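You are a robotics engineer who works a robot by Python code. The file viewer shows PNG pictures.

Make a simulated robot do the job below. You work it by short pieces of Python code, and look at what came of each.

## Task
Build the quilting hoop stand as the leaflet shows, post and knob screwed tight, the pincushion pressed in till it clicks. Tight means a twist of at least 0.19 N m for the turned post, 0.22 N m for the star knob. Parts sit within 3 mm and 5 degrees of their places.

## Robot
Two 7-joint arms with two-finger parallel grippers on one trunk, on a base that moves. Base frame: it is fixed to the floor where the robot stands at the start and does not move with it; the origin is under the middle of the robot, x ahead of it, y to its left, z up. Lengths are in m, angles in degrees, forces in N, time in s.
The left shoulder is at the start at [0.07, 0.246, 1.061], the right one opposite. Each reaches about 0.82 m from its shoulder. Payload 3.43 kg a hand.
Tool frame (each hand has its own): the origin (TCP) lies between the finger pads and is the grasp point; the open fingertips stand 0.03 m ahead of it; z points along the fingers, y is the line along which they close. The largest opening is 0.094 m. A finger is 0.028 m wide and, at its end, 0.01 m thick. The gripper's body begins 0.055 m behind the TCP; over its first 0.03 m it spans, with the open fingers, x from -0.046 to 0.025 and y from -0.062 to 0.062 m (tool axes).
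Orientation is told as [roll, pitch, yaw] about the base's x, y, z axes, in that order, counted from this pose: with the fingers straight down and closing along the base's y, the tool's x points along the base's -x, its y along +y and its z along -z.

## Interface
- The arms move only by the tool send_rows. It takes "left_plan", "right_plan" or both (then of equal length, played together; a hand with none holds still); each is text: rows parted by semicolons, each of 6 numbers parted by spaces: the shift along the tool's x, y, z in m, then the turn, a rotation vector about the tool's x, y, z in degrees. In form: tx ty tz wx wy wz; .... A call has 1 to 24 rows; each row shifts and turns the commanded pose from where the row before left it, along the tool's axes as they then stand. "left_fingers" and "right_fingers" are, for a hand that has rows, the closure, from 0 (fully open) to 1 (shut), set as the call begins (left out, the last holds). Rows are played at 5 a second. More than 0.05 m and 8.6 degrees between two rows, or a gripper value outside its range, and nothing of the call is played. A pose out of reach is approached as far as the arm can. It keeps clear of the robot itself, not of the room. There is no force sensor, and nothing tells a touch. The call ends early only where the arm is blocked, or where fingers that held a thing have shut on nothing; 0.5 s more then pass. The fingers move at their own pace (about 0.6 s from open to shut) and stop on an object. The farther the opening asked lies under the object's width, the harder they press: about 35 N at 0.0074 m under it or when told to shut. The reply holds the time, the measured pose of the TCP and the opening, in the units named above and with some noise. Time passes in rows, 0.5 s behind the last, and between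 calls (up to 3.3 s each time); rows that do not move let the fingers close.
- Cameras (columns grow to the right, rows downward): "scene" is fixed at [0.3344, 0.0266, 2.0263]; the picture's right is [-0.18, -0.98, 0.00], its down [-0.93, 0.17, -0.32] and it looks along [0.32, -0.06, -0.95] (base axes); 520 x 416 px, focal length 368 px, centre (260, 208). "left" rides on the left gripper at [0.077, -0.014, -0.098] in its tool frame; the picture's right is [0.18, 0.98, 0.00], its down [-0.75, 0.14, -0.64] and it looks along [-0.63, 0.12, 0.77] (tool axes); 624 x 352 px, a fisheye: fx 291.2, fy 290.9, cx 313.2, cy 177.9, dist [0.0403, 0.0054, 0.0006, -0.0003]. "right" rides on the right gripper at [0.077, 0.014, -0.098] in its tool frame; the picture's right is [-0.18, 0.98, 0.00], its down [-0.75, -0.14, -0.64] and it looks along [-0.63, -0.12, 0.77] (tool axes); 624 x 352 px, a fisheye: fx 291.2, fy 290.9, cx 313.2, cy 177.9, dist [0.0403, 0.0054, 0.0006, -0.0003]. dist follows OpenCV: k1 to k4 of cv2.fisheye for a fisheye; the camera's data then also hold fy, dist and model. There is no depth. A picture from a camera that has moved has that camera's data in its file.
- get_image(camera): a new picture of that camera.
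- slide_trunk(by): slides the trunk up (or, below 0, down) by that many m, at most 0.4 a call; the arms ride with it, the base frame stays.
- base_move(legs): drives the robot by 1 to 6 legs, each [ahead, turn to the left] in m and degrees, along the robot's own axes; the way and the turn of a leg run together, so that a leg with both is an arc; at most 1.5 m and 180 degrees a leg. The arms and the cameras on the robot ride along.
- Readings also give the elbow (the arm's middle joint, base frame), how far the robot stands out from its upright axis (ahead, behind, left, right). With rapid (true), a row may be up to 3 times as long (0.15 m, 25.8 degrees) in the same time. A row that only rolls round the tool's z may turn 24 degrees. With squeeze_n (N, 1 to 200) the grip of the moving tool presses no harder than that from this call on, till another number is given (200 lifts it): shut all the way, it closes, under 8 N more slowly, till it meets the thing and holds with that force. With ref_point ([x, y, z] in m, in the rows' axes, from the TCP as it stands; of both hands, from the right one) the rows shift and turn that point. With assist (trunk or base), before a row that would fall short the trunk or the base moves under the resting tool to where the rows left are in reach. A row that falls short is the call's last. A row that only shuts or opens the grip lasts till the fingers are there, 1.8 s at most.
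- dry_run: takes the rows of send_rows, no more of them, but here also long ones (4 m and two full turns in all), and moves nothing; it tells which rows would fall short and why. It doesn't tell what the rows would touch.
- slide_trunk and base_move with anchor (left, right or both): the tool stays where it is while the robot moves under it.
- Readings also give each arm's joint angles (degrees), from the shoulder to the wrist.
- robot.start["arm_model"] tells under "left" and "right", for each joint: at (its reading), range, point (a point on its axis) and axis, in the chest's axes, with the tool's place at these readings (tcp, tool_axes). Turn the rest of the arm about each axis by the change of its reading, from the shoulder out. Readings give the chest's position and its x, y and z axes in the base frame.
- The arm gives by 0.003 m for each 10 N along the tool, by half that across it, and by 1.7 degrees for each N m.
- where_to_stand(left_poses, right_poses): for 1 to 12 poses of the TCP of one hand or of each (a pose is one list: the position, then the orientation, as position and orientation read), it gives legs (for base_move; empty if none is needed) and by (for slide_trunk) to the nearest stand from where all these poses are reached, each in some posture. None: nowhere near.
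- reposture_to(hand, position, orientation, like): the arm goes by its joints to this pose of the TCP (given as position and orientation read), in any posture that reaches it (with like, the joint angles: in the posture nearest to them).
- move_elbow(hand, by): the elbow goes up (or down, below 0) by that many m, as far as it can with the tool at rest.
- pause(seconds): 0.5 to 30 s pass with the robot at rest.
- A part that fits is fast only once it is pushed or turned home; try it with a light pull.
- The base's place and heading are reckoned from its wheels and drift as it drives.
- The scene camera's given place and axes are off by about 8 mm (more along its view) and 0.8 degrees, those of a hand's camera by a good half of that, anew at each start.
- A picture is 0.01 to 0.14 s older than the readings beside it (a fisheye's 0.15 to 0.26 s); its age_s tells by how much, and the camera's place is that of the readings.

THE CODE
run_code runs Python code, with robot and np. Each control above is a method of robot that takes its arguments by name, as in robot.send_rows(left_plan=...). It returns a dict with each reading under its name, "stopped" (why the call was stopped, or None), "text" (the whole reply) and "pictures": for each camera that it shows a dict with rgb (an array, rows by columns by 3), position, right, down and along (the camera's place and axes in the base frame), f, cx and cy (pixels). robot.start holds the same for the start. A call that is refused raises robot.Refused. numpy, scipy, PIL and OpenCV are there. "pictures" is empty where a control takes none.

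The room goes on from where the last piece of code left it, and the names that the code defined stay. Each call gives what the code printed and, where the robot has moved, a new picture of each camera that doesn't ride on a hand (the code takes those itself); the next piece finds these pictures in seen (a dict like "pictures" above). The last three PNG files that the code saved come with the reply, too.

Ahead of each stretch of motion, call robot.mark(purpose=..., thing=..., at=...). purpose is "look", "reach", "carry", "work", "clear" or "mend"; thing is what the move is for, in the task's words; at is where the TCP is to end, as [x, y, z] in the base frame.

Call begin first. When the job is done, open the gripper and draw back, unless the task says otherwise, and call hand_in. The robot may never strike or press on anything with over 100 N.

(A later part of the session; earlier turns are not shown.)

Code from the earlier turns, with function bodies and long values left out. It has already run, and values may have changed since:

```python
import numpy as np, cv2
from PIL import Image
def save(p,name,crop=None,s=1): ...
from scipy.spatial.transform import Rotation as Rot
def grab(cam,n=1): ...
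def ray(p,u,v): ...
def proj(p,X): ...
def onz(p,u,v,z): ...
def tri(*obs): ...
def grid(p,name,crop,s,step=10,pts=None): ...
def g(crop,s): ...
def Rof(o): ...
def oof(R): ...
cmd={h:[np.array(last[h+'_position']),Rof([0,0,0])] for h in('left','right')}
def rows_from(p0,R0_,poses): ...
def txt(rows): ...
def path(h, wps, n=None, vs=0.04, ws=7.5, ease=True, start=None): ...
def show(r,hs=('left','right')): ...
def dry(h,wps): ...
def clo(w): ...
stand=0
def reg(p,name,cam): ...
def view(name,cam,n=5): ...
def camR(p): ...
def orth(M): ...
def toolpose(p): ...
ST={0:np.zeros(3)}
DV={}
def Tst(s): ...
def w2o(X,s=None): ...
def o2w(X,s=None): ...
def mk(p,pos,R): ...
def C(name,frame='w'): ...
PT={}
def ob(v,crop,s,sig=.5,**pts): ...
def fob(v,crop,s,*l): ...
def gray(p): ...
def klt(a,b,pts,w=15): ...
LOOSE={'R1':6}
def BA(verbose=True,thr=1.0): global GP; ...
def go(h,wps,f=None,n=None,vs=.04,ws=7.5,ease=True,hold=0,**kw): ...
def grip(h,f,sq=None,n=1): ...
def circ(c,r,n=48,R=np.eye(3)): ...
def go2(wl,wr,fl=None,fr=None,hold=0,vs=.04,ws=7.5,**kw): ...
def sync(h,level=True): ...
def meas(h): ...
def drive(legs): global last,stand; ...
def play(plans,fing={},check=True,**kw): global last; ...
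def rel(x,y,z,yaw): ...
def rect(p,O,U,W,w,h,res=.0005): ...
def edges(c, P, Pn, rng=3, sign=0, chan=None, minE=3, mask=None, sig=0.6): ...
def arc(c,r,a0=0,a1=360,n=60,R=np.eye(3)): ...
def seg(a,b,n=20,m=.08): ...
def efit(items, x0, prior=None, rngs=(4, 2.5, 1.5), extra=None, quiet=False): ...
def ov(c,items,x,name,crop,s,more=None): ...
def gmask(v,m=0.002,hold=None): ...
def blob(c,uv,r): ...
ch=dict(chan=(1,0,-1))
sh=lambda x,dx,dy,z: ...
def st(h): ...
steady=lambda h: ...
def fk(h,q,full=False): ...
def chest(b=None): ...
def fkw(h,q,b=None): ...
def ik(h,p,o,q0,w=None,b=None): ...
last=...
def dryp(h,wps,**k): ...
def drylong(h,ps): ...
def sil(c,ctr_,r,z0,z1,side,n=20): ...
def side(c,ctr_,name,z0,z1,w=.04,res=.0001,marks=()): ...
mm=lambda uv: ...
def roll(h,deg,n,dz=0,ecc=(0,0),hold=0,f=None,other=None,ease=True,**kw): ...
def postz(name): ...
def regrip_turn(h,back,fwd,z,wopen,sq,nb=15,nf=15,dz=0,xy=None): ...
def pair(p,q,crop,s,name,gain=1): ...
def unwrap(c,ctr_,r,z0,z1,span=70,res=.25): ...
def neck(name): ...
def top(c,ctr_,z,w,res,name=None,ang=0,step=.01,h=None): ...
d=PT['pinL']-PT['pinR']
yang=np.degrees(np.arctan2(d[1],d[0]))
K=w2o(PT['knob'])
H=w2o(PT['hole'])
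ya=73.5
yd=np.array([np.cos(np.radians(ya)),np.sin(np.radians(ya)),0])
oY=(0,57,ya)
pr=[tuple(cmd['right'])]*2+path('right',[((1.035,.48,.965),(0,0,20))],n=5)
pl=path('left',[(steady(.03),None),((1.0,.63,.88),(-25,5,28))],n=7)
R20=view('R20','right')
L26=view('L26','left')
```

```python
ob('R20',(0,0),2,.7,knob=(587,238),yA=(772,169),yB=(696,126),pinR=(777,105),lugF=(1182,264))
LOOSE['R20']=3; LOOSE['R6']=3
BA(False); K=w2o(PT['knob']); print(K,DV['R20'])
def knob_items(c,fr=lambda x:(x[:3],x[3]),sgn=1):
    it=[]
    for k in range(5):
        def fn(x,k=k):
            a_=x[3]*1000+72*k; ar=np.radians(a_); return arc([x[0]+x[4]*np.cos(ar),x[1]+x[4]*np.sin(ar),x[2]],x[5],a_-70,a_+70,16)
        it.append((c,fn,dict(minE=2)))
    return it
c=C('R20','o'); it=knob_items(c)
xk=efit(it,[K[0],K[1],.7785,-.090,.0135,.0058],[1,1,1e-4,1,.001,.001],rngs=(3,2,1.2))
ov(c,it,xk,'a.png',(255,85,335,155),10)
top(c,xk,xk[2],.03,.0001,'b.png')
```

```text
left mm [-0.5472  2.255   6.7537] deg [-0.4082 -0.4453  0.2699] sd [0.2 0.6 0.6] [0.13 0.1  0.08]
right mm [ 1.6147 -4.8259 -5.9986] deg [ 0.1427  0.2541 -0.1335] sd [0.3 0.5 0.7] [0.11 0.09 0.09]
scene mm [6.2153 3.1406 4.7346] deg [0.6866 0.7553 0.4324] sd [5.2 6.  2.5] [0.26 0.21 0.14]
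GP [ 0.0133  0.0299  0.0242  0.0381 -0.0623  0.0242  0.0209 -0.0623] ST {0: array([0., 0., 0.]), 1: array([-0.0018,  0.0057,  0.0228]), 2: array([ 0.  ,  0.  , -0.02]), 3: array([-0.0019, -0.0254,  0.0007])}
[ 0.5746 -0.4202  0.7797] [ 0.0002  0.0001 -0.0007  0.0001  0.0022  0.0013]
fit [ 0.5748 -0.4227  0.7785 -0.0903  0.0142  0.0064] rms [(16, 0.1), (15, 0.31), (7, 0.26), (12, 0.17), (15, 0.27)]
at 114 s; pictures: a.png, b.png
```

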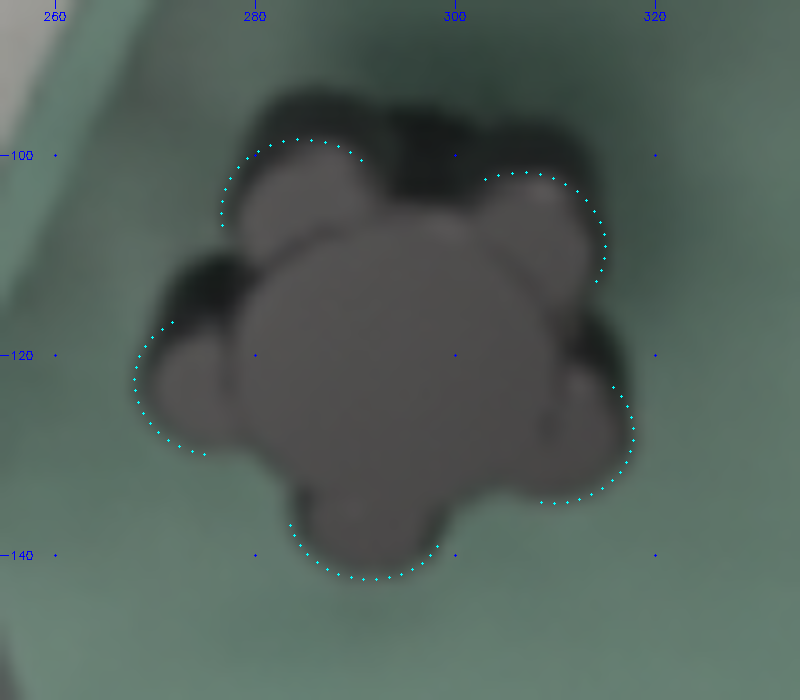

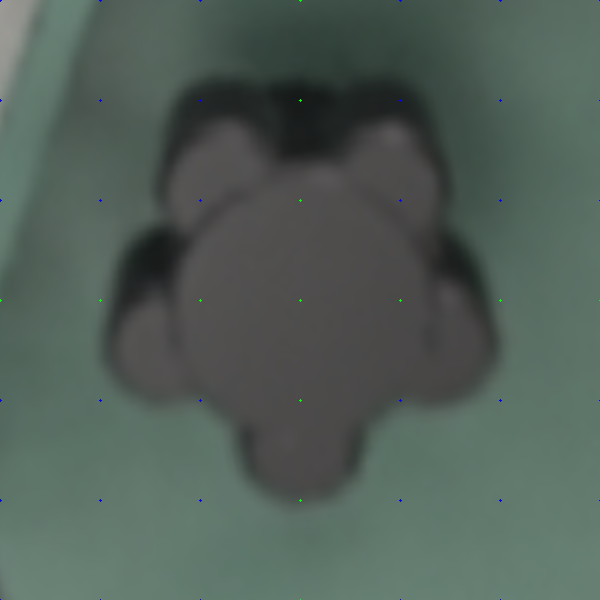

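```python
robot.mark(purpose='reach',thing='star knob',at=[.5738,-.423,.791])
G=np.array([.5736,-.4236,0])
go('right',[(G+[0,0,.83],(0,0,-72.4)),(G+[0,0,.7915],None)],f=clo(.05),vs=.025,hold=1); st('right')
R21=view('R21','right'); c=C('R21','o')
t,R=toolpose(R21)
top(c,t,.7785,.035,.0001,'a.png',ang=oof(R)[2]); grid(R21,'b.png',(200,40,420,220),5,20)
```

```text
["right joints allow a turn about the tool's z of: [150.0, -190.0]"]
t 115.7 stopped None base [0.49, 0.4368, 2.7] chest z 1.0605
  right [0.5723, -0.4241, 0.7924] [0.0, 0.0, -72.4] 0.0499 [128.3, 106.4, 67.5, 20.0, -74.8, -103.2, 23.7] | cmd [ 0.5736 -0.4236  0.7915] [  0.    0.  -72.4]
  meas [ 0.5733 -0.4247  0.7925] [  0.1253   0.0049 -72.314 ] lag mm [-0.3 -1.1  1. ]
at 116 s; pictures: scene, a.png, b.png
```

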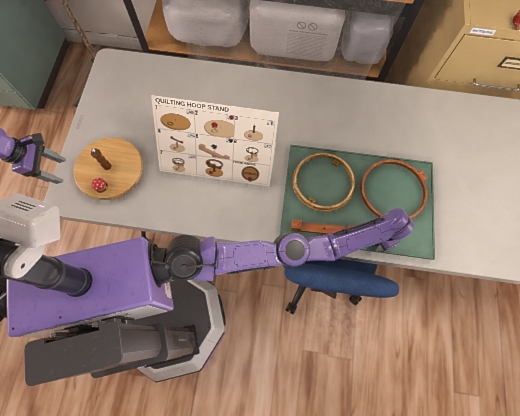

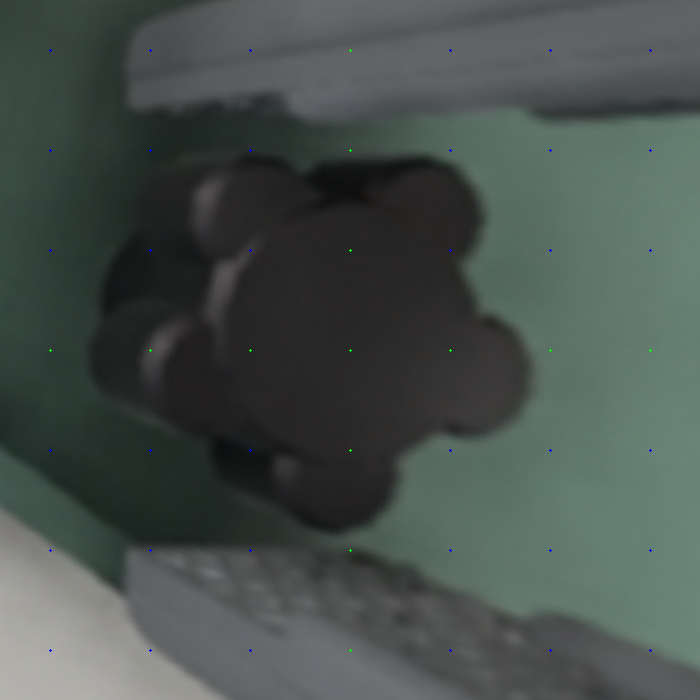

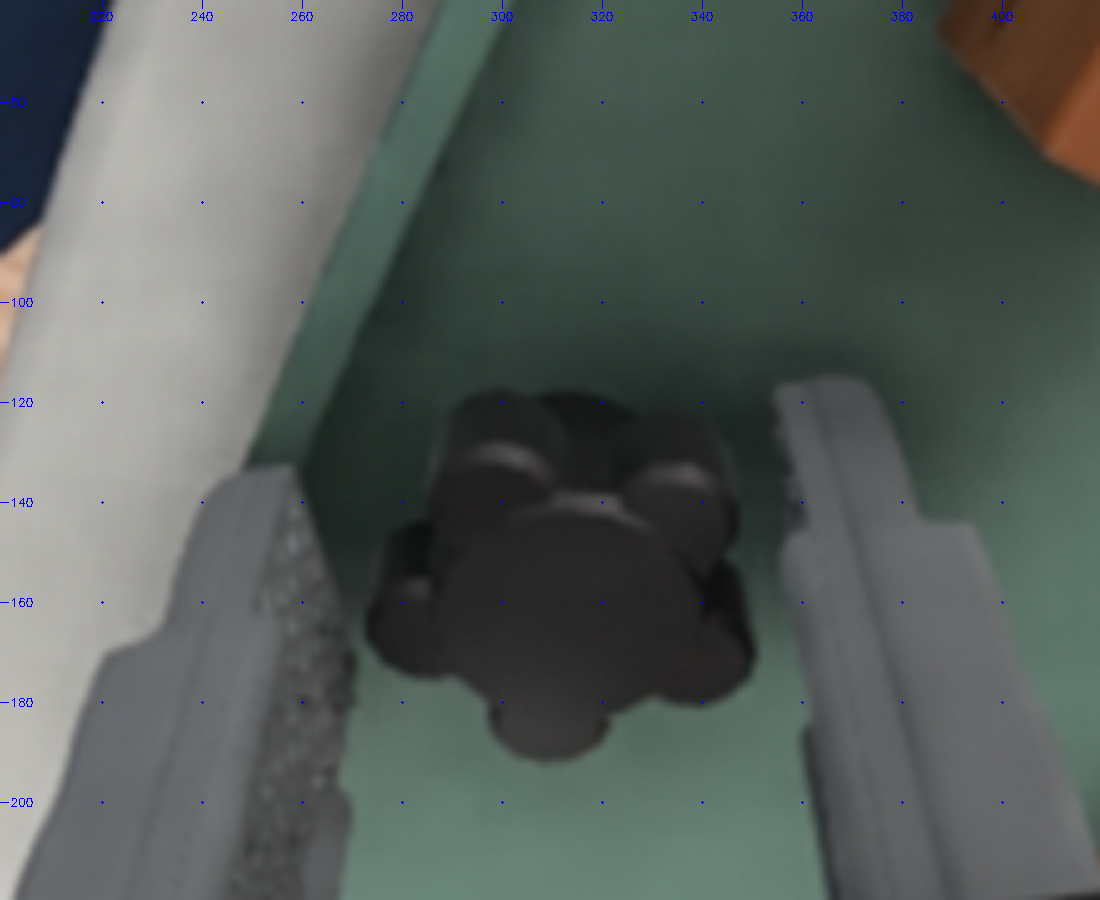

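```python
grip('right',1,20); st('right')
R22=view('R22','right')
robot.mark(purpose='carry',thing='star knob',at=[1.035,.48,.94])
go('right',[(G+[0.002,0.005,.86],None),((.68,-.22,.99),(0,0,-45)),(rel(.38,-.32,1.02,0)[0],(0,0,-5))],vs=.045)
print(last['right_elbow'],last['stands out'])
R23=view('R23','right'); pair(R22,R23,(240,90,390,220),4,'a.png',1.5)
```

```text
["right joints allow a turn about the tool's z of: [150.0, -190.0]"]
t 116.9 stopped None base [0.49, 0.4368, 2.7] chest z 1.0604
  right [0.5714, -0.4241, 0.7929] [0.0, -0.2, -72.3] 0.0373 [127.2, 107.1, 68.4, 21.5, -74.8, -103.2, 24.2] | cmd [ 0.5736 -0.4236  0.7915] [  0.    0.  -72.4]
  meas [ 0.5724 -0.4239  0.7946] [  0.01    -0.1166 -72.2215] lag mm [-1.2 -0.3  3.1]
["right joints allow a turn about the tool's z of: [60.0, -300.0]"]
t 121.3 stopped None base [0.49, 0.4368, 2.7] chest z 1.0605
  right [0.8844, 0.135, 1.0202] [0.1, 0.0, -5.0] 0.0372 [89.0, 78.9, 118.3, 122.8, -14.1, -148.2, 115.0] | cmd [0.8847 0.1351 1.02  ] [ 0.  0. -5.]
[0.6678, -0.0767, 1.0757] [0.509, 0.272, 0.516, 0.596]
at 121 s; pictures: scene, a.png
```

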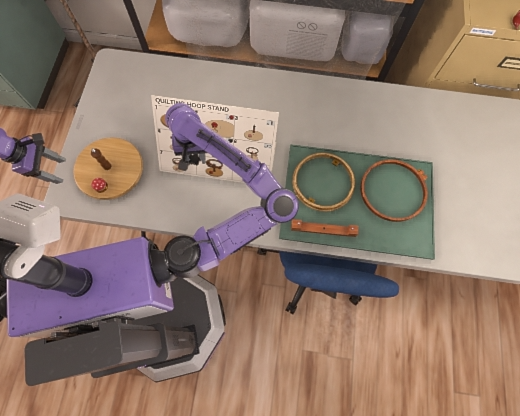

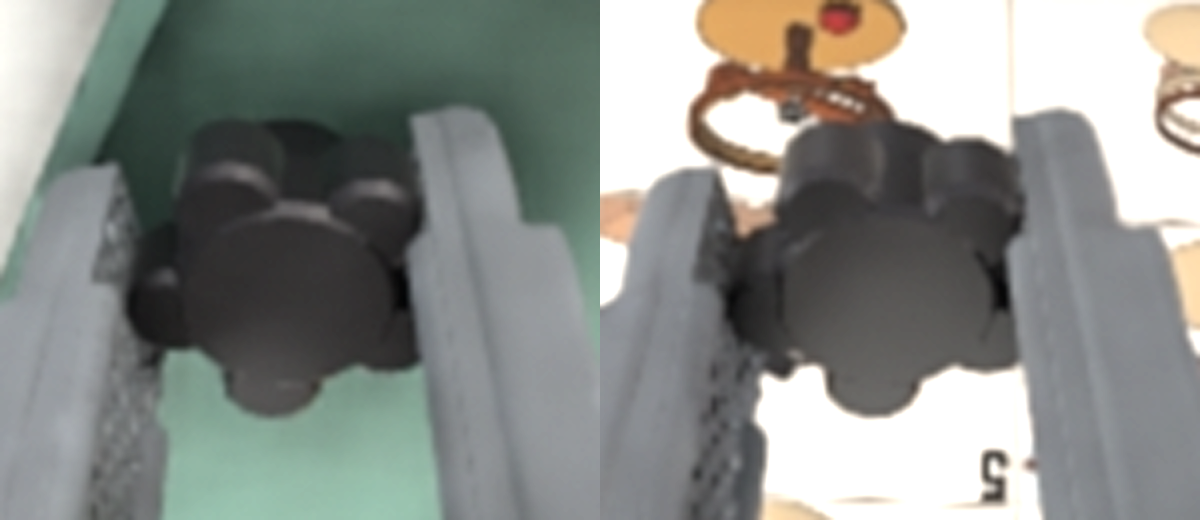

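```python
H=w2o(PT['hole']); robot.mark(purpose='reach',thing='yoke (crossbar)',at=list(H+.108*yd+[0,0,.018]))
def drive(legs):
    global last,stand
    last=robot.base_move(legs=legs); show(last); print(last['text'].split('\n')[-1],last['stands out'])
    stand+=1; ST[stand]=ST[stand-1].copy()
    for h in('left','right'): print(h,sync(h))
drive([[0,-59]])
L27=view('L27','left'); R24=view('R24','right')
PP=np.array([PT[k] for k in('hole','pinL','pinR','yA','yB','yD','lugN','lugF','cNL','cFL','leafBR')])
grid(L27,'a.png',(0,0,624,352),2,40,proj(C('L27'),PP)); grid(R24,'b.png',(0,0,624,352),2,40,proj(C('R24'),PP))
```

```text
t 124.5 stopped None base [0.4931, 0.4375, -57.9] chest z 1.061
  left [0.8063, 0.118, 1.0203] [-0.1, 24.7, 21.9] 0.0598 [123.0, 48.6, 73.9, 109.2, 104.4, 87.7, -70.0] | cmd [0.9248 0.5574 1.02  ] [ 0. 25. 83.]
  right [0.4203, -0.0545, 1.0199] [0.1, 0.0, -65.6] 0.0372 [89.3, 78.9, 118.1, 122.8, -14.0, -148.2, 115.1] | cmd [0.8847 0.1351 1.02  ] [ 0.  0. -5.]
chest axes: [[0.5316, -0.847, -0.0002], [0.847, 0.5316, -0.0003], [0.0004, 0.0, 1.0]] [0.509, 0.272, 0.517, 0.596]
left (array([0.8073, 0.1174, 1.0204]), array([-0.0703, 24.7594, 21.9652]))
right (array([ 0.4215, -0.0558,  1.0208]), array([  0.1192,   0.1767, -65.473 ]))
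at 124 s; pictures: scene, a.png, b.png
```

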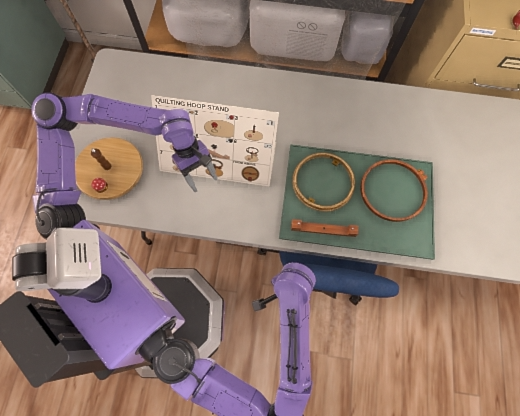

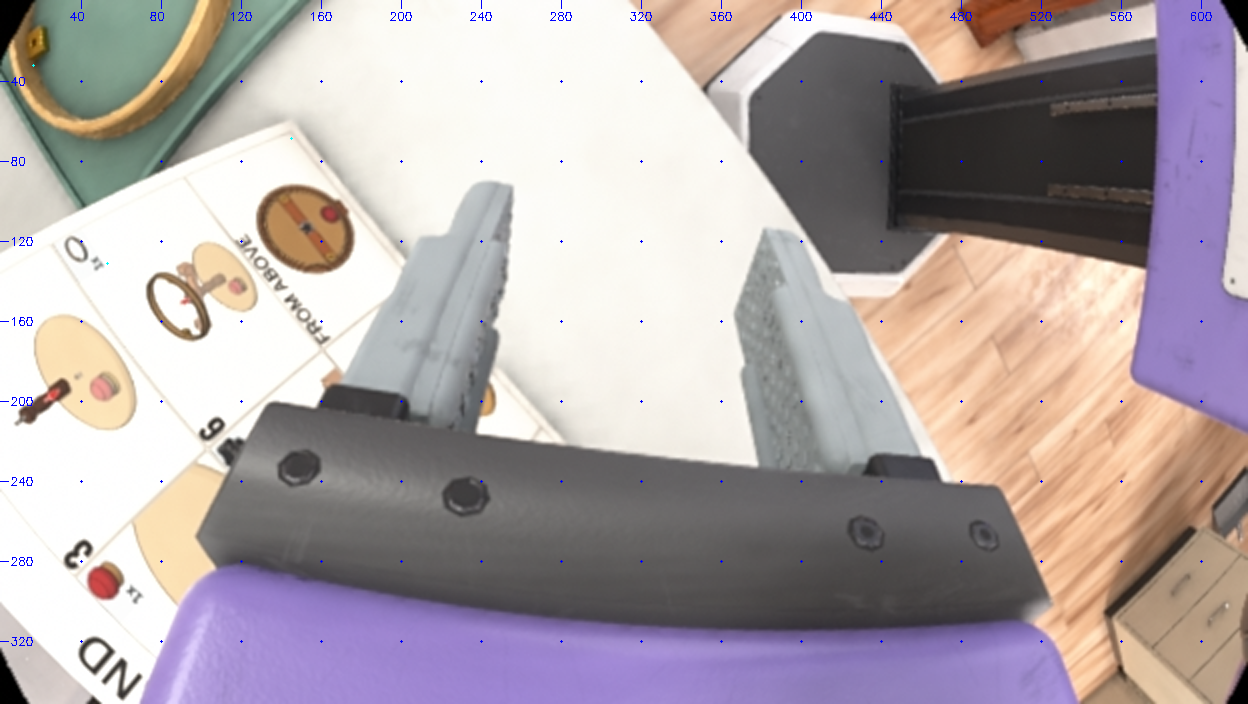

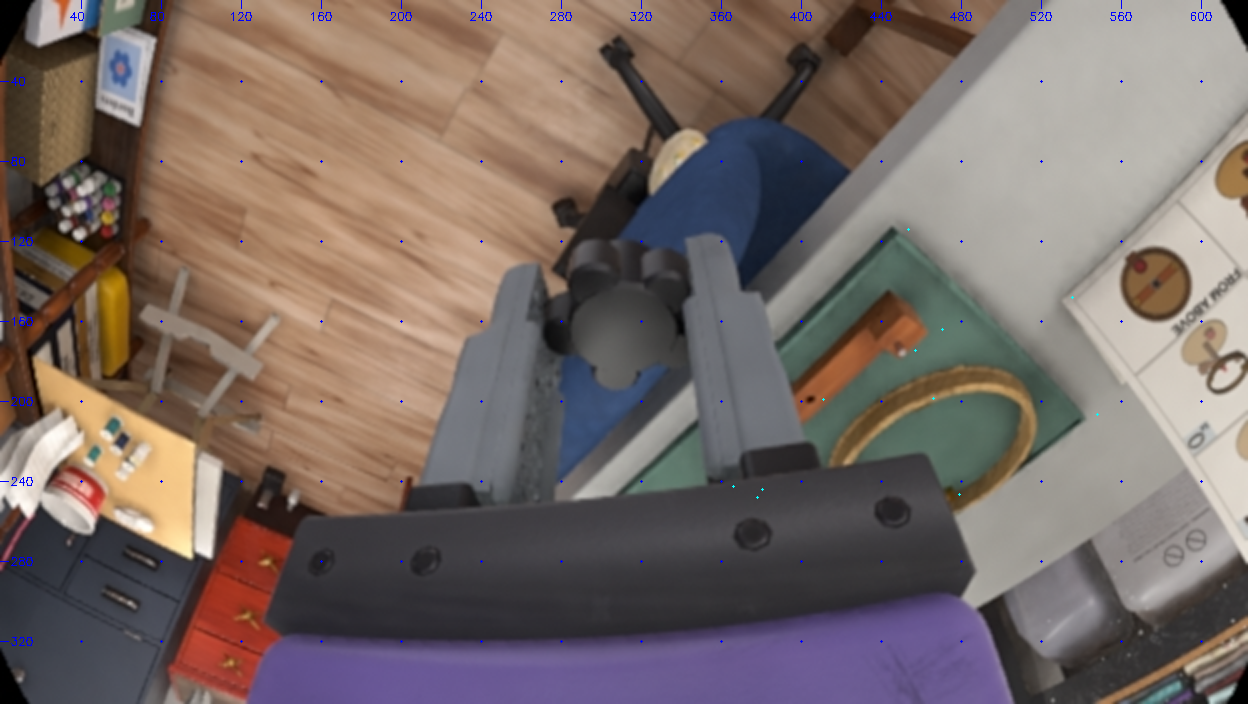

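```python
ob('R24',(0,0),2,.8,hole=(810,399),pinL=(902,352),cNL=(897,231),cFL=(1084,419),leafBR=(1062,300))
ob('L27',(0,0),2,.8,lugF=(35,42),leafBR=(293,120))
LOOSE['R24']=LOOSE['L27']=3
BA(False)
H=w2o(PT['hole']); ya=73.4-np.degrees(ST[stand][2]); yd=np.array([np.cos(np.radians(ya)),np.sin(np.radians(ya)),0]); oY=(0,57,ya); zY=Rof(oY)[:,2]
GY=H+.108*yd; GY[2]=.785; print(H,ya,GY)
w=[((.735,-.04,.93),(0,42,55)),(GY-.04*zY+[0,0,.03],oY)]
dryp('left',w+[(GY,None)])
go('left',w,hold=2); st('left'); print(last['left_elbow'])
L28=view('L28','left')
def yoke_pts(c,R):
    P=[]
    for s in(-1,1):
        for y in(-.016,.016):
            P+= [seg([s*.0835,y,.0207],[s*.1155,y,.0207],8,0)[0],seg([0,y,0],[s*.0835,y,0],15,0)[0]]
        for x in(.0835,.1155): P.append(seg([s*x,-.016,.0207],[s*x,.016,.0207],8,0)[0])
        P.append(circ([s*.094,0,.033],.002,8))
    P.append(circ([0,0,0],.0043,12))
    return np.vstack(P)@R.T+c
Rz=lambda d:Rot.from_euler('z',d,degrees=True).as_matrix()
grid(L28,'a.png',(0,0,624,352),2,40,proj(C('L28','o'),yoke_pts(H,Rz(ya))))
R25=view('R25','right'); grid(R25,'b.png',(380,60,624,260),4,20,proj(C('R25','o'),yoke_pts(H,Rz(ya))))
```

```text
left mm [-0.5492  2.2994  6.6911] deg [-0.4043 -0.4459  0.2614] sd [0.2 0.5 0.6] [0.13 0.1  0.08]
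right mm [ 1.6027 -4.7735 -6.0656] deg [ 0.152   0.2596 -0.135 ] sd [0.2 0.5 0.7] [0.1  0.09 0.08]
scene mm [6.3789 2.8413 4.7623] deg [0.6627 0.7481 0.4142] sd [5.2 6.  2.5] [0.25 0.21 0.14]
GP [ 0.0133  0.0299  0.0242  0.0381 -0.0624  0.0242  0.0209 -0.0624] ST {0: array([0., 0., 0.]), 1: array([-0.0018,  0.0058,  0.0228]), 2: array([ 0.  ,  0.  , -0.02]), 3: array([-0.0021, -0.0256,  0.001 ]), 4: array([ 0.0055, -0.0369,  0.0226])}
[ 0.6376 -0.2621  0.7698] 72.10235266316776 [ 0.6708 -0.1593  0.785 ]
12 every row is in reach
["left joints allow a turn about the tool's z of: [210.0, -200.0]"]
t 127.2 stopped None base [0.4931, 0.4376, -57.8] chest z 1.0611
  left [0.6807, -0.1242, 0.8359] [-0.1, 56.8, 72.2] 0.0598 [87.7, 12.7, 73.0, 85.9, 31.8, 30.5, 52.0] | cmd [ 0.6811 -0.1274  0.8368] [ 0.  57.  72.1]
  meas [ 0.6814 -0.1253  0.8361] [ 0.0637 56.8859 72.1992] lag mm [ 0.3  2.1 -0.7]
[0.9197, 0.2878, 1.0422]
at 127 s; pictures: scene, a.png, b.png
```

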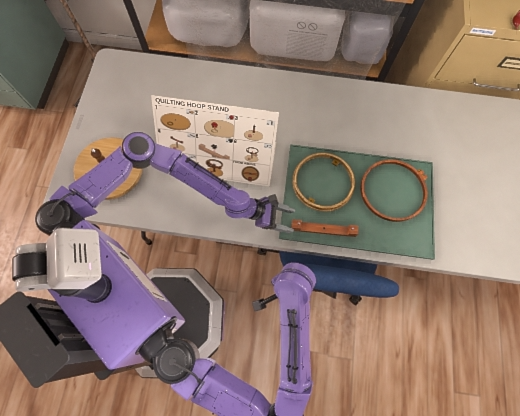

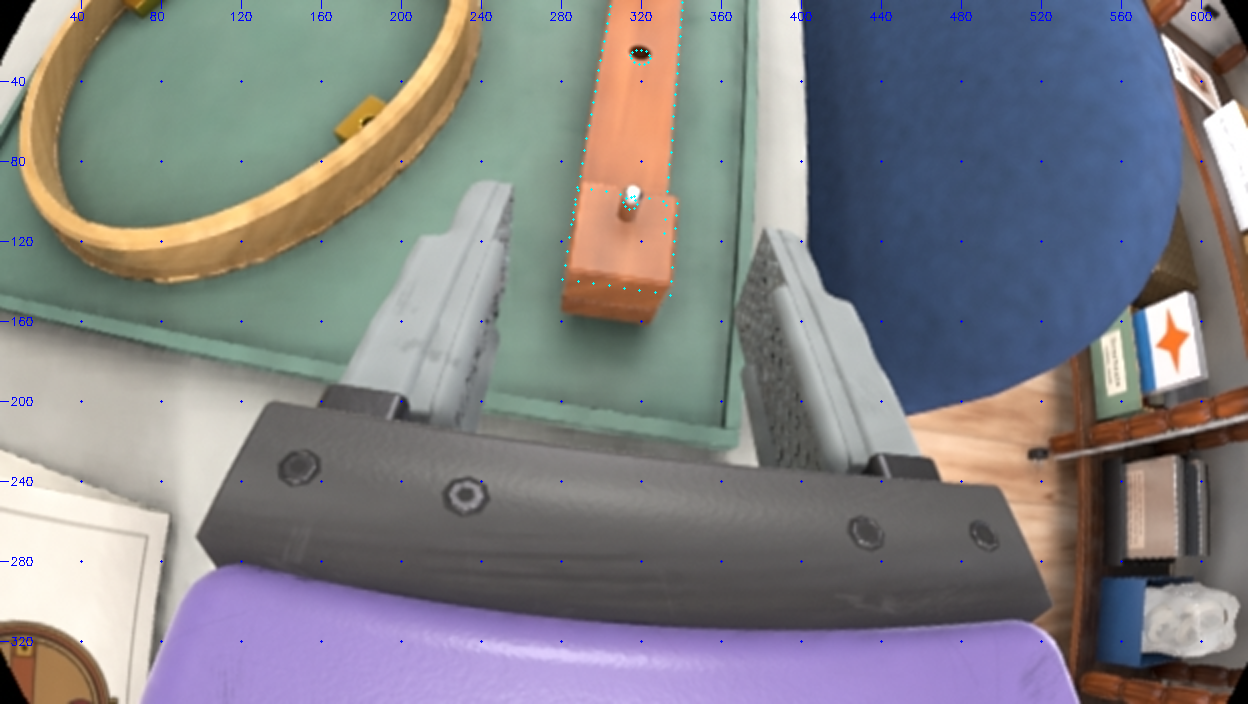

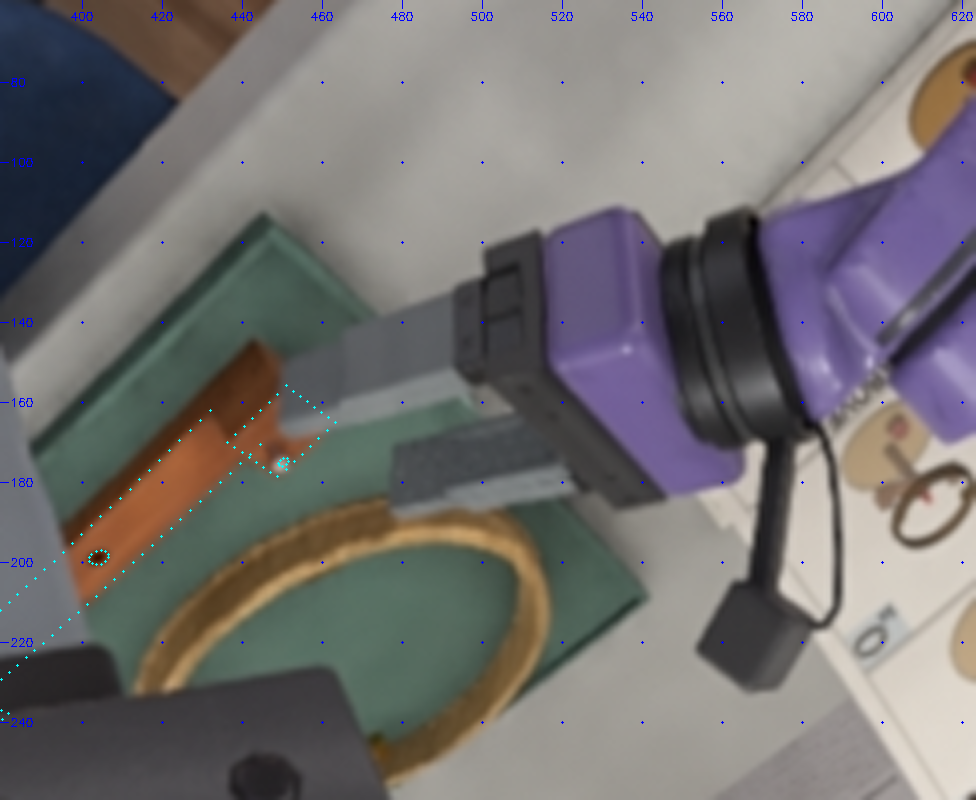

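```python
GY=H+.101*yd; GY[2]=.788
go('left',[(GY,oY)],f=clo(.052),vs=.022); st('left')
grip('left',1,40); st('left')
L29=view('L29','left'); R26=view('R26','right')
grid(L29,'a.png',(180,0,460,260),4,20,proj(C('L29','o'),yoke_pts(H,Rz(ya))))
```

```text
["left joints allow a turn about the tool's z of: [210.0, -190.0]"]
t 128.9 stopped None base [0.4931, 0.4375, -57.8] chest z 1.0611
  left [0.6693, -0.1647, 0.787] [-0.1, 56.8, 72.2] 0.0518 [81.7, 2.3, 71.2, 68.1, 35.6, 22.8, 50.0] | cmd [ 0.6687 -0.1659  0.788 ] [ 0.  57.  72.1]
  meas [ 0.6699 -0.1655  0.7883] [-0.0358 56.952  72.1567] lag mm [1.3 0.5 0.3]
["left joints allow a turn about the tool's z of: [210.0, -190.0]"]
t 129.8 stopped None base [0.4931, 0.4376, -57.8] chest z 1.0611
  left [0.6698, -0.164, 0.7875] [0.0, 56.9, 72.2] 0.0358 [81.6, 2.5, 71.4, 68.3, 35.2, 23.0, 50.2] | cmd [ 0.6687 -0.1659  0.788 ] [ 0.  57.  72.1]
  meas [ 0.6691 -0.1663  0.788 ] [-0.0476 57.0248 72.2337] lag mm [ 0.5 -0.4 -0. ]
at 130 s; pictures: scene, a.png
```

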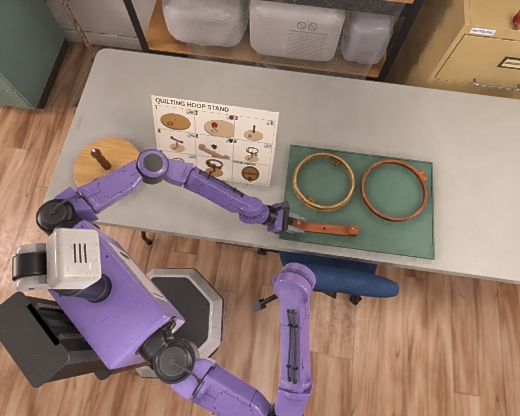

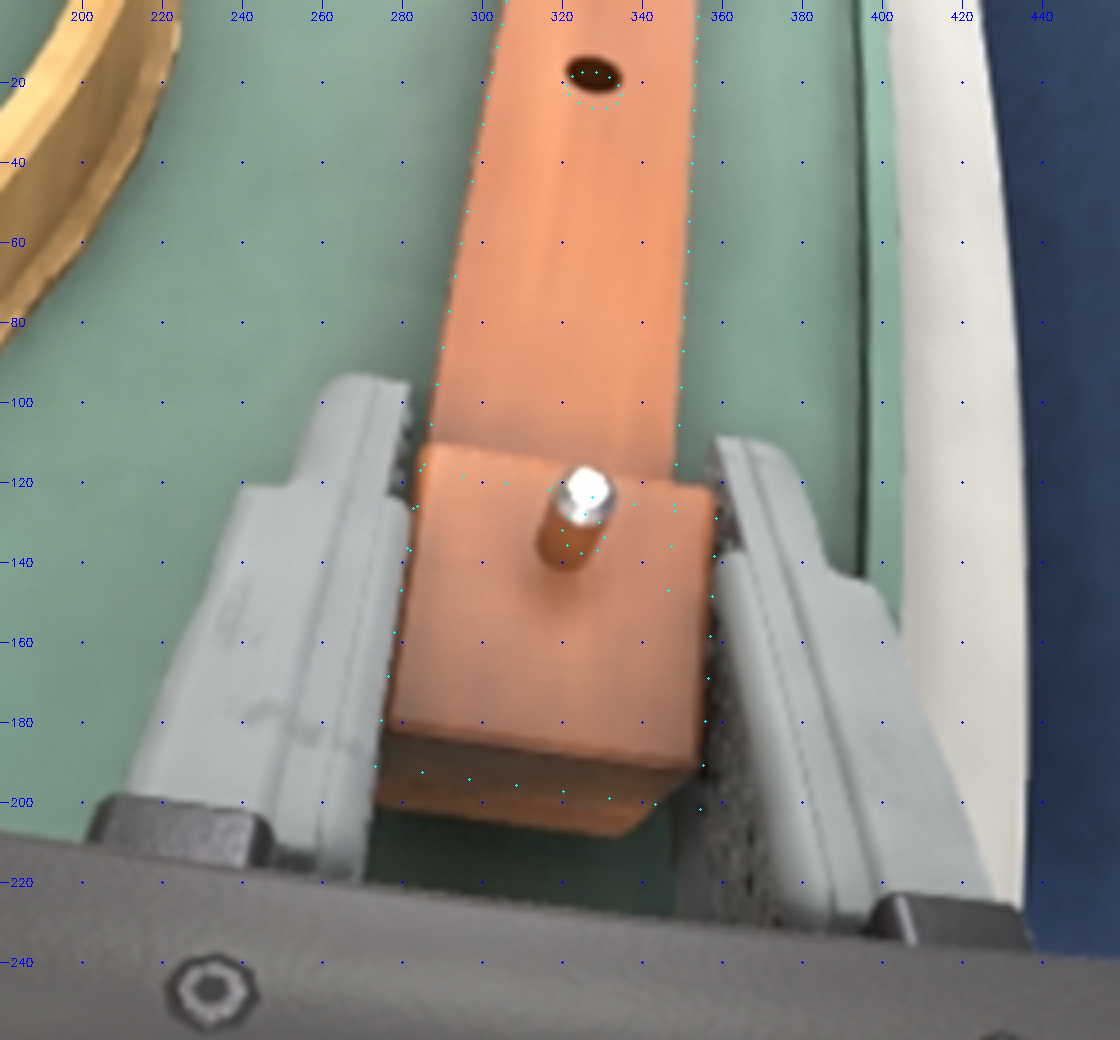

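```python
robot.mark(purpose='carry',thing='yoke (crossbar)',at=[1.066,.576,.914])
ps=[tuple(cmd['left'])]+path('left',[(GY+[0,0,.04],None)],n=4); play({'left':ps+ps[-1:]}); st('left')
L30=view('L30','left'); R27=view('R27','right')
pair(L29,L30,(240,0,400,220),4,'a.png')
grid(R27,'b.png',(340,100,624,300),4,20,proj(C('R27','o'),yoke_pts(H+[0,0,.04],Rz(ya))))
```

```text
["left joints allow a turn about the tool's z of: [220.0, -190.0]"]
t 131.3 stopped None base [0.4931, 0.4375, -57.8] chest z 1.061
  left [0.6686, -0.1642, 0.8277] [0.0, 56.7, 72.2] 0.0358 [87.7, 3.4, 70.6, 72.1, 41.5, 25.0, 48.0] | cmd [ 0.6687 -0.1659  0.828 ] [ 0.  57.  72.1]
  meas [ 0.6685 -0.1654  0.8279] [ 0.1015 56.7257 72.2108] lag mm [-0.2  0.5 -0.1]
at 131 s; pictures: scene, a.png, b.png
```

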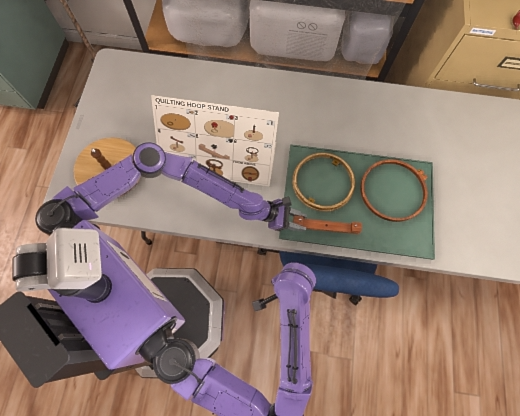

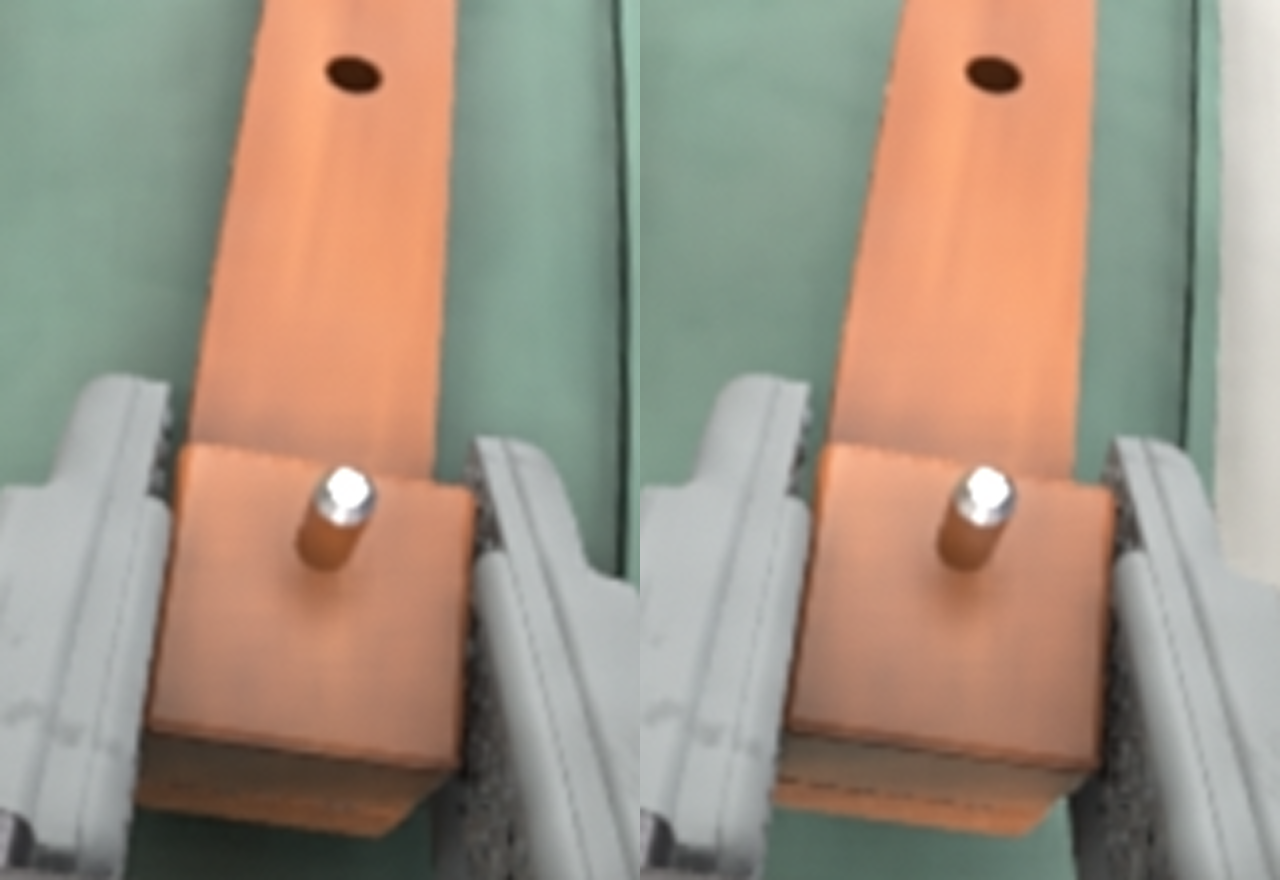

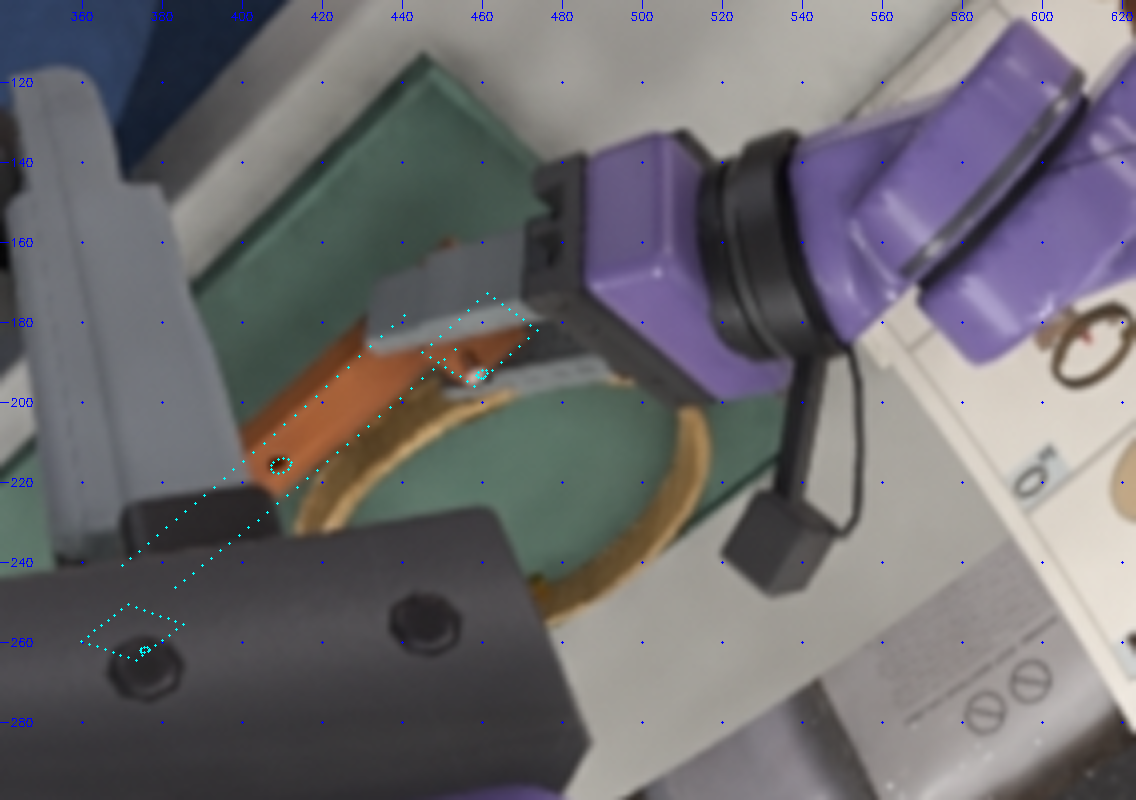

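```python
hd=last['robot x, y, heading'][2]
go('left',[(GY+[.012,.03,.11],None),(rel(.45,.08,1.0,0)[0],(0,57,hd+92))])
drive([[0,59]])
L31=view('L31','left'); R28=view('R28','right')
grid(L31,'a.png',(0,0,624,352),2,40); grid(R28,'b.png',(0,0,624,352),2,40)
```

```text
["left joints allow a turn about the tool's z of: [110.0, -260.0]"]
t 134.1 stopped None base [0.4931, 0.4376, -57.8] chest z 1.06
  left [0.8009, 0.1003, 1.0001] [-0.3, 56.6, 34.0] 0.0358 [101.3, 63.7, 84.8, 117.1, 121.2, 56.0, -64.5] | cmd [0.8006 0.0993 1.    ] [ 0.  57.  34.2]
t 137.3 stopped None base [0.4888, 0.4335, 1.3] chest z 1.06
  left [0.9401, 0.5332, 0.9998] [-0.1, 57.0, 93.6] 0.0358 [101.1, 63.8, 84.9, 117.1, 121.5, 55.9, -64.7] | cmd [0.8006 0.0993 1.    ] [ 0.  57.  34.2]
  right [0.8778, 0.1266, 1.021] [0.2, 0.1, -6.3] 0.0372 [89.5, 79.0, 118.0, 122.8, -13.8, -148.3, 115.2] | cmd [ 0.4215 -0.0558  1.0208] [  0.12   0.18 -65.47]
chest axes: [[0.9997, 0.0248, -0.0002], [-0.0248, 0.9997, -0.0001], [0.0002, 0.0001, 1.0]] [0.501, 0.272, 0.561, 0.596]
left (array([0.9405, 0.5325, 1.0003]), array([-0.1277, 57.0957, 93.4208]))
right (array([0.8783, 0.1266, 1.0213]), array([ 0.2625,  0.0838, -6.2459]))
at 137 s; pictures: scene, a.png, b.png
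```

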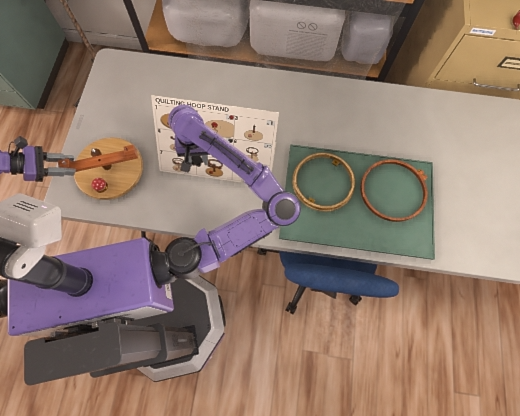

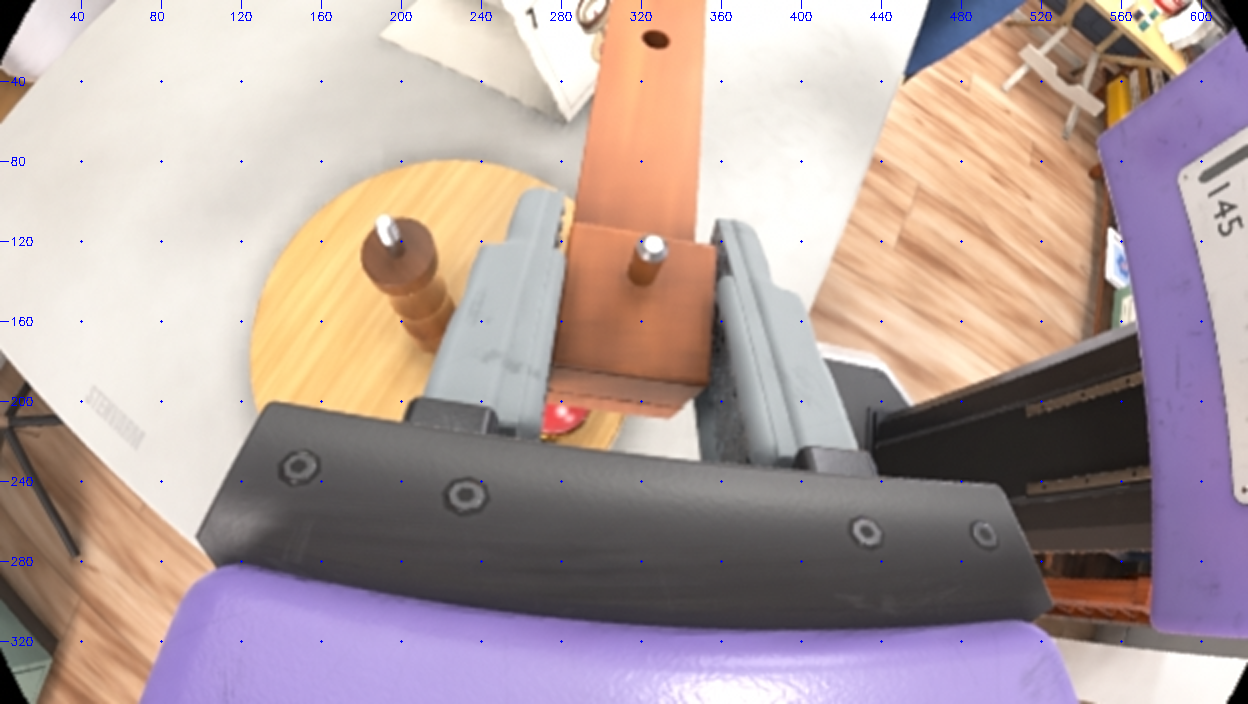

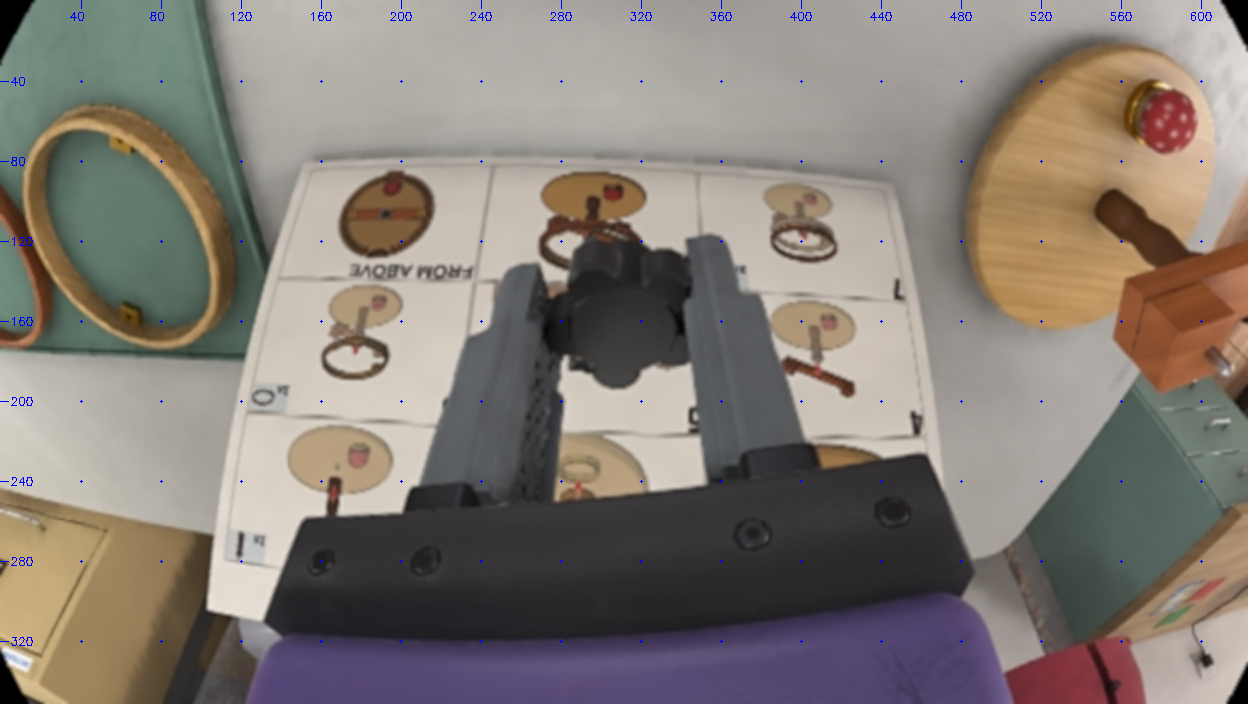

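```python
def ball(c,uv0,r):
    im=c['rgb'].astype(float); m=((im[...,0]>1.75*im[...,1])&(im[...,2]>.62*im[...,1])).astype(np.uint8)
    k=np.zeros_like(m); cv2.circle(k,(int(uv0[0]),int(uv0[1])),int(r),1,-1); m&=k
    h=cv2.convexHull(cv2.findNonZero(cv2.morphologyEx(m,cv2.MORPH_OPEN,np.ones((2,2))))); M=cv2.moments(h); return M['m10']/M['m00']-.5,M['m01']/M['m00']-.5
def disc(v,x0,m2=None,rngs=(6,3,1.5),frame='o',hold=None):
    c=C(v,frame); m=gmask(v,hold=hold); mm=m if m2 is None else (lambda uv:m(uv)&m2(uv))
    it=[(c,lambda x:arc(x[:3],.125,n=240),dict(mask=mm,minE=8,**ch))]
    return efit(it,x0,rngs=rngs)
d26=disc('L26',[1.036,.481,.77]); c=C('L26','o'); cu=onz(c,*ball(c,(273,78),27),d26[2]+.0265); print(cu,np.degrees(np.arctan2(*(d26-cu)[1::-1])),np.linalg.norm((d26-cu)[:2]))
d14=disc('R14',[1.035,.481,.768]); c=C('R14','o'); cu=onz(c,*ball(c,(431,74),42),d14[2]+.0265); print(cu,np.degrees(np.arctan2(*(d14-cu)[1::-1])))
d31=disc('L31',[1.036,.478,.77],hold=(-.02,.03,-.018,.018,-.02,.05)); d28=disc('R28',[1.036,.478,.77],lambda uv:((uv[:,0]>560)&(uv[:,1]<120))|((uv[:,1]>150)&(uv[:,0]<555)))
c=C('R28','o'); cu=onz(c,*ball(c,(583,61),22),.7955); print(cu,np.degrees(np.arctan2(*(d28-cu)[1::-1])))
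c=C('L31','o'); print(onz(c,399/2,256/2,.88),onz(c,385/2,223/2,.907))
t,R=toolpose(L29); print('hole in tool',R.T@(onz(C('L29','o'),*g((180,0),4)(594,75),.7698)-t),R.T@(H-t))
```

```text
fit [1.0351 0.4808 0.773 ] rms [(132, 0.17)]
[0.9579 0.508  0.7995] -19.43223326895534 0.08194968906332031
fit [1.0347 0.4834 0.7684] rms [(103, 0.12)]
[0.958  0.5106 0.7949] -19.494876232098306
fit [1.0362 0.4738 0.7714] rms [(83, 0.1)]
fit [1.035  0.4779 0.7717] rms [(123, 0.33)]
[0.9608 0.5083 0.7955] -22.269101815907455
[1.0347 0.4766 0.88  ] [1.0352 0.475  0.907 ]
hole in tool [0.0415 0.0006 0.0973] [0.0396 0.0009 0.0944]
at 137 s; pictures: none, as the robot has not moved
```

```python
ht=np.array([.0405,.0007,.096]); oY=(0,57.2,70.3); RY=Rof(oY); pc=np.array([1.0355,.4755,0])
ytcp=lambda z,d=(0,0): pc+[d[0],d[1],z]-RY@ht
wl=[(ytcp(.975)+[-.02,-.005,0],(0,57.2,74)),(ytcp(.941),oY)]
wr=[((.85,.28,1.0),(0,0,35)),((.885,.47,.95),(0,0,75))]
go2(wl,wr,hold=2); st('left'); st('right'); print(last['right_elbow'])
L32=view('L32','left'); R29=view('R29','right')
t,R=toolpose(L32); YP=np.r_[yoke_pts(t+R@ht,Rz(oof(R)[2])),circ(pc+[0,0,.88],.0164),circ(pc+[0,0,.907],.004,10)]
grid(L32,'a.png',(0,0,624,352),2,40,proj(C('L32','o'),YP)); grid(R29,'b.png',(0,0,624,352),2,40,proj(C('R29','o'),YP))
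```

```text
["left joints allow a turn about the tool's z of: [50.0, -310.0]", "right joints allow a turn about the tool's z of: [190.0, -260.0]"]
t 140.7 stopped None base [0.4888, 0.4335, 1.3] chest z 1.0602
  left [1.0716, 0.5736, 0.9592] [0.0, 56.9, 70.5] 0.0353 [94.2, 34.2, 82.5, 59.7, 120.6, 102.5, -121.8] | cmd [1.0708 0.5719 0.959 ] [-0.  57.2 70.3]
  right [0.8861, 0.4696, 0.9498] [-0.1, 0.1, 75.0] 0.0372 [82.9, 14.9, 109.2, 104.5, -39.1, -139.3, 67.9] | cmd [0.885 0.47  0.95 ] [ 0.  0. 75.]
  meas [1.0716 0.573  0.9595] [ 0.1402 57.0331 70.5731] lag mm [0.8 1.1 0.5]
  meas [0.8863 0.4708 0.9498] [-0.1035  0.0891 75.1339] lag mm [ 1.3  0.8 -0.2]
[0.8537, 0.1566, 1.0323]
at 141 s; pictures: scene, a.png, b.png
```

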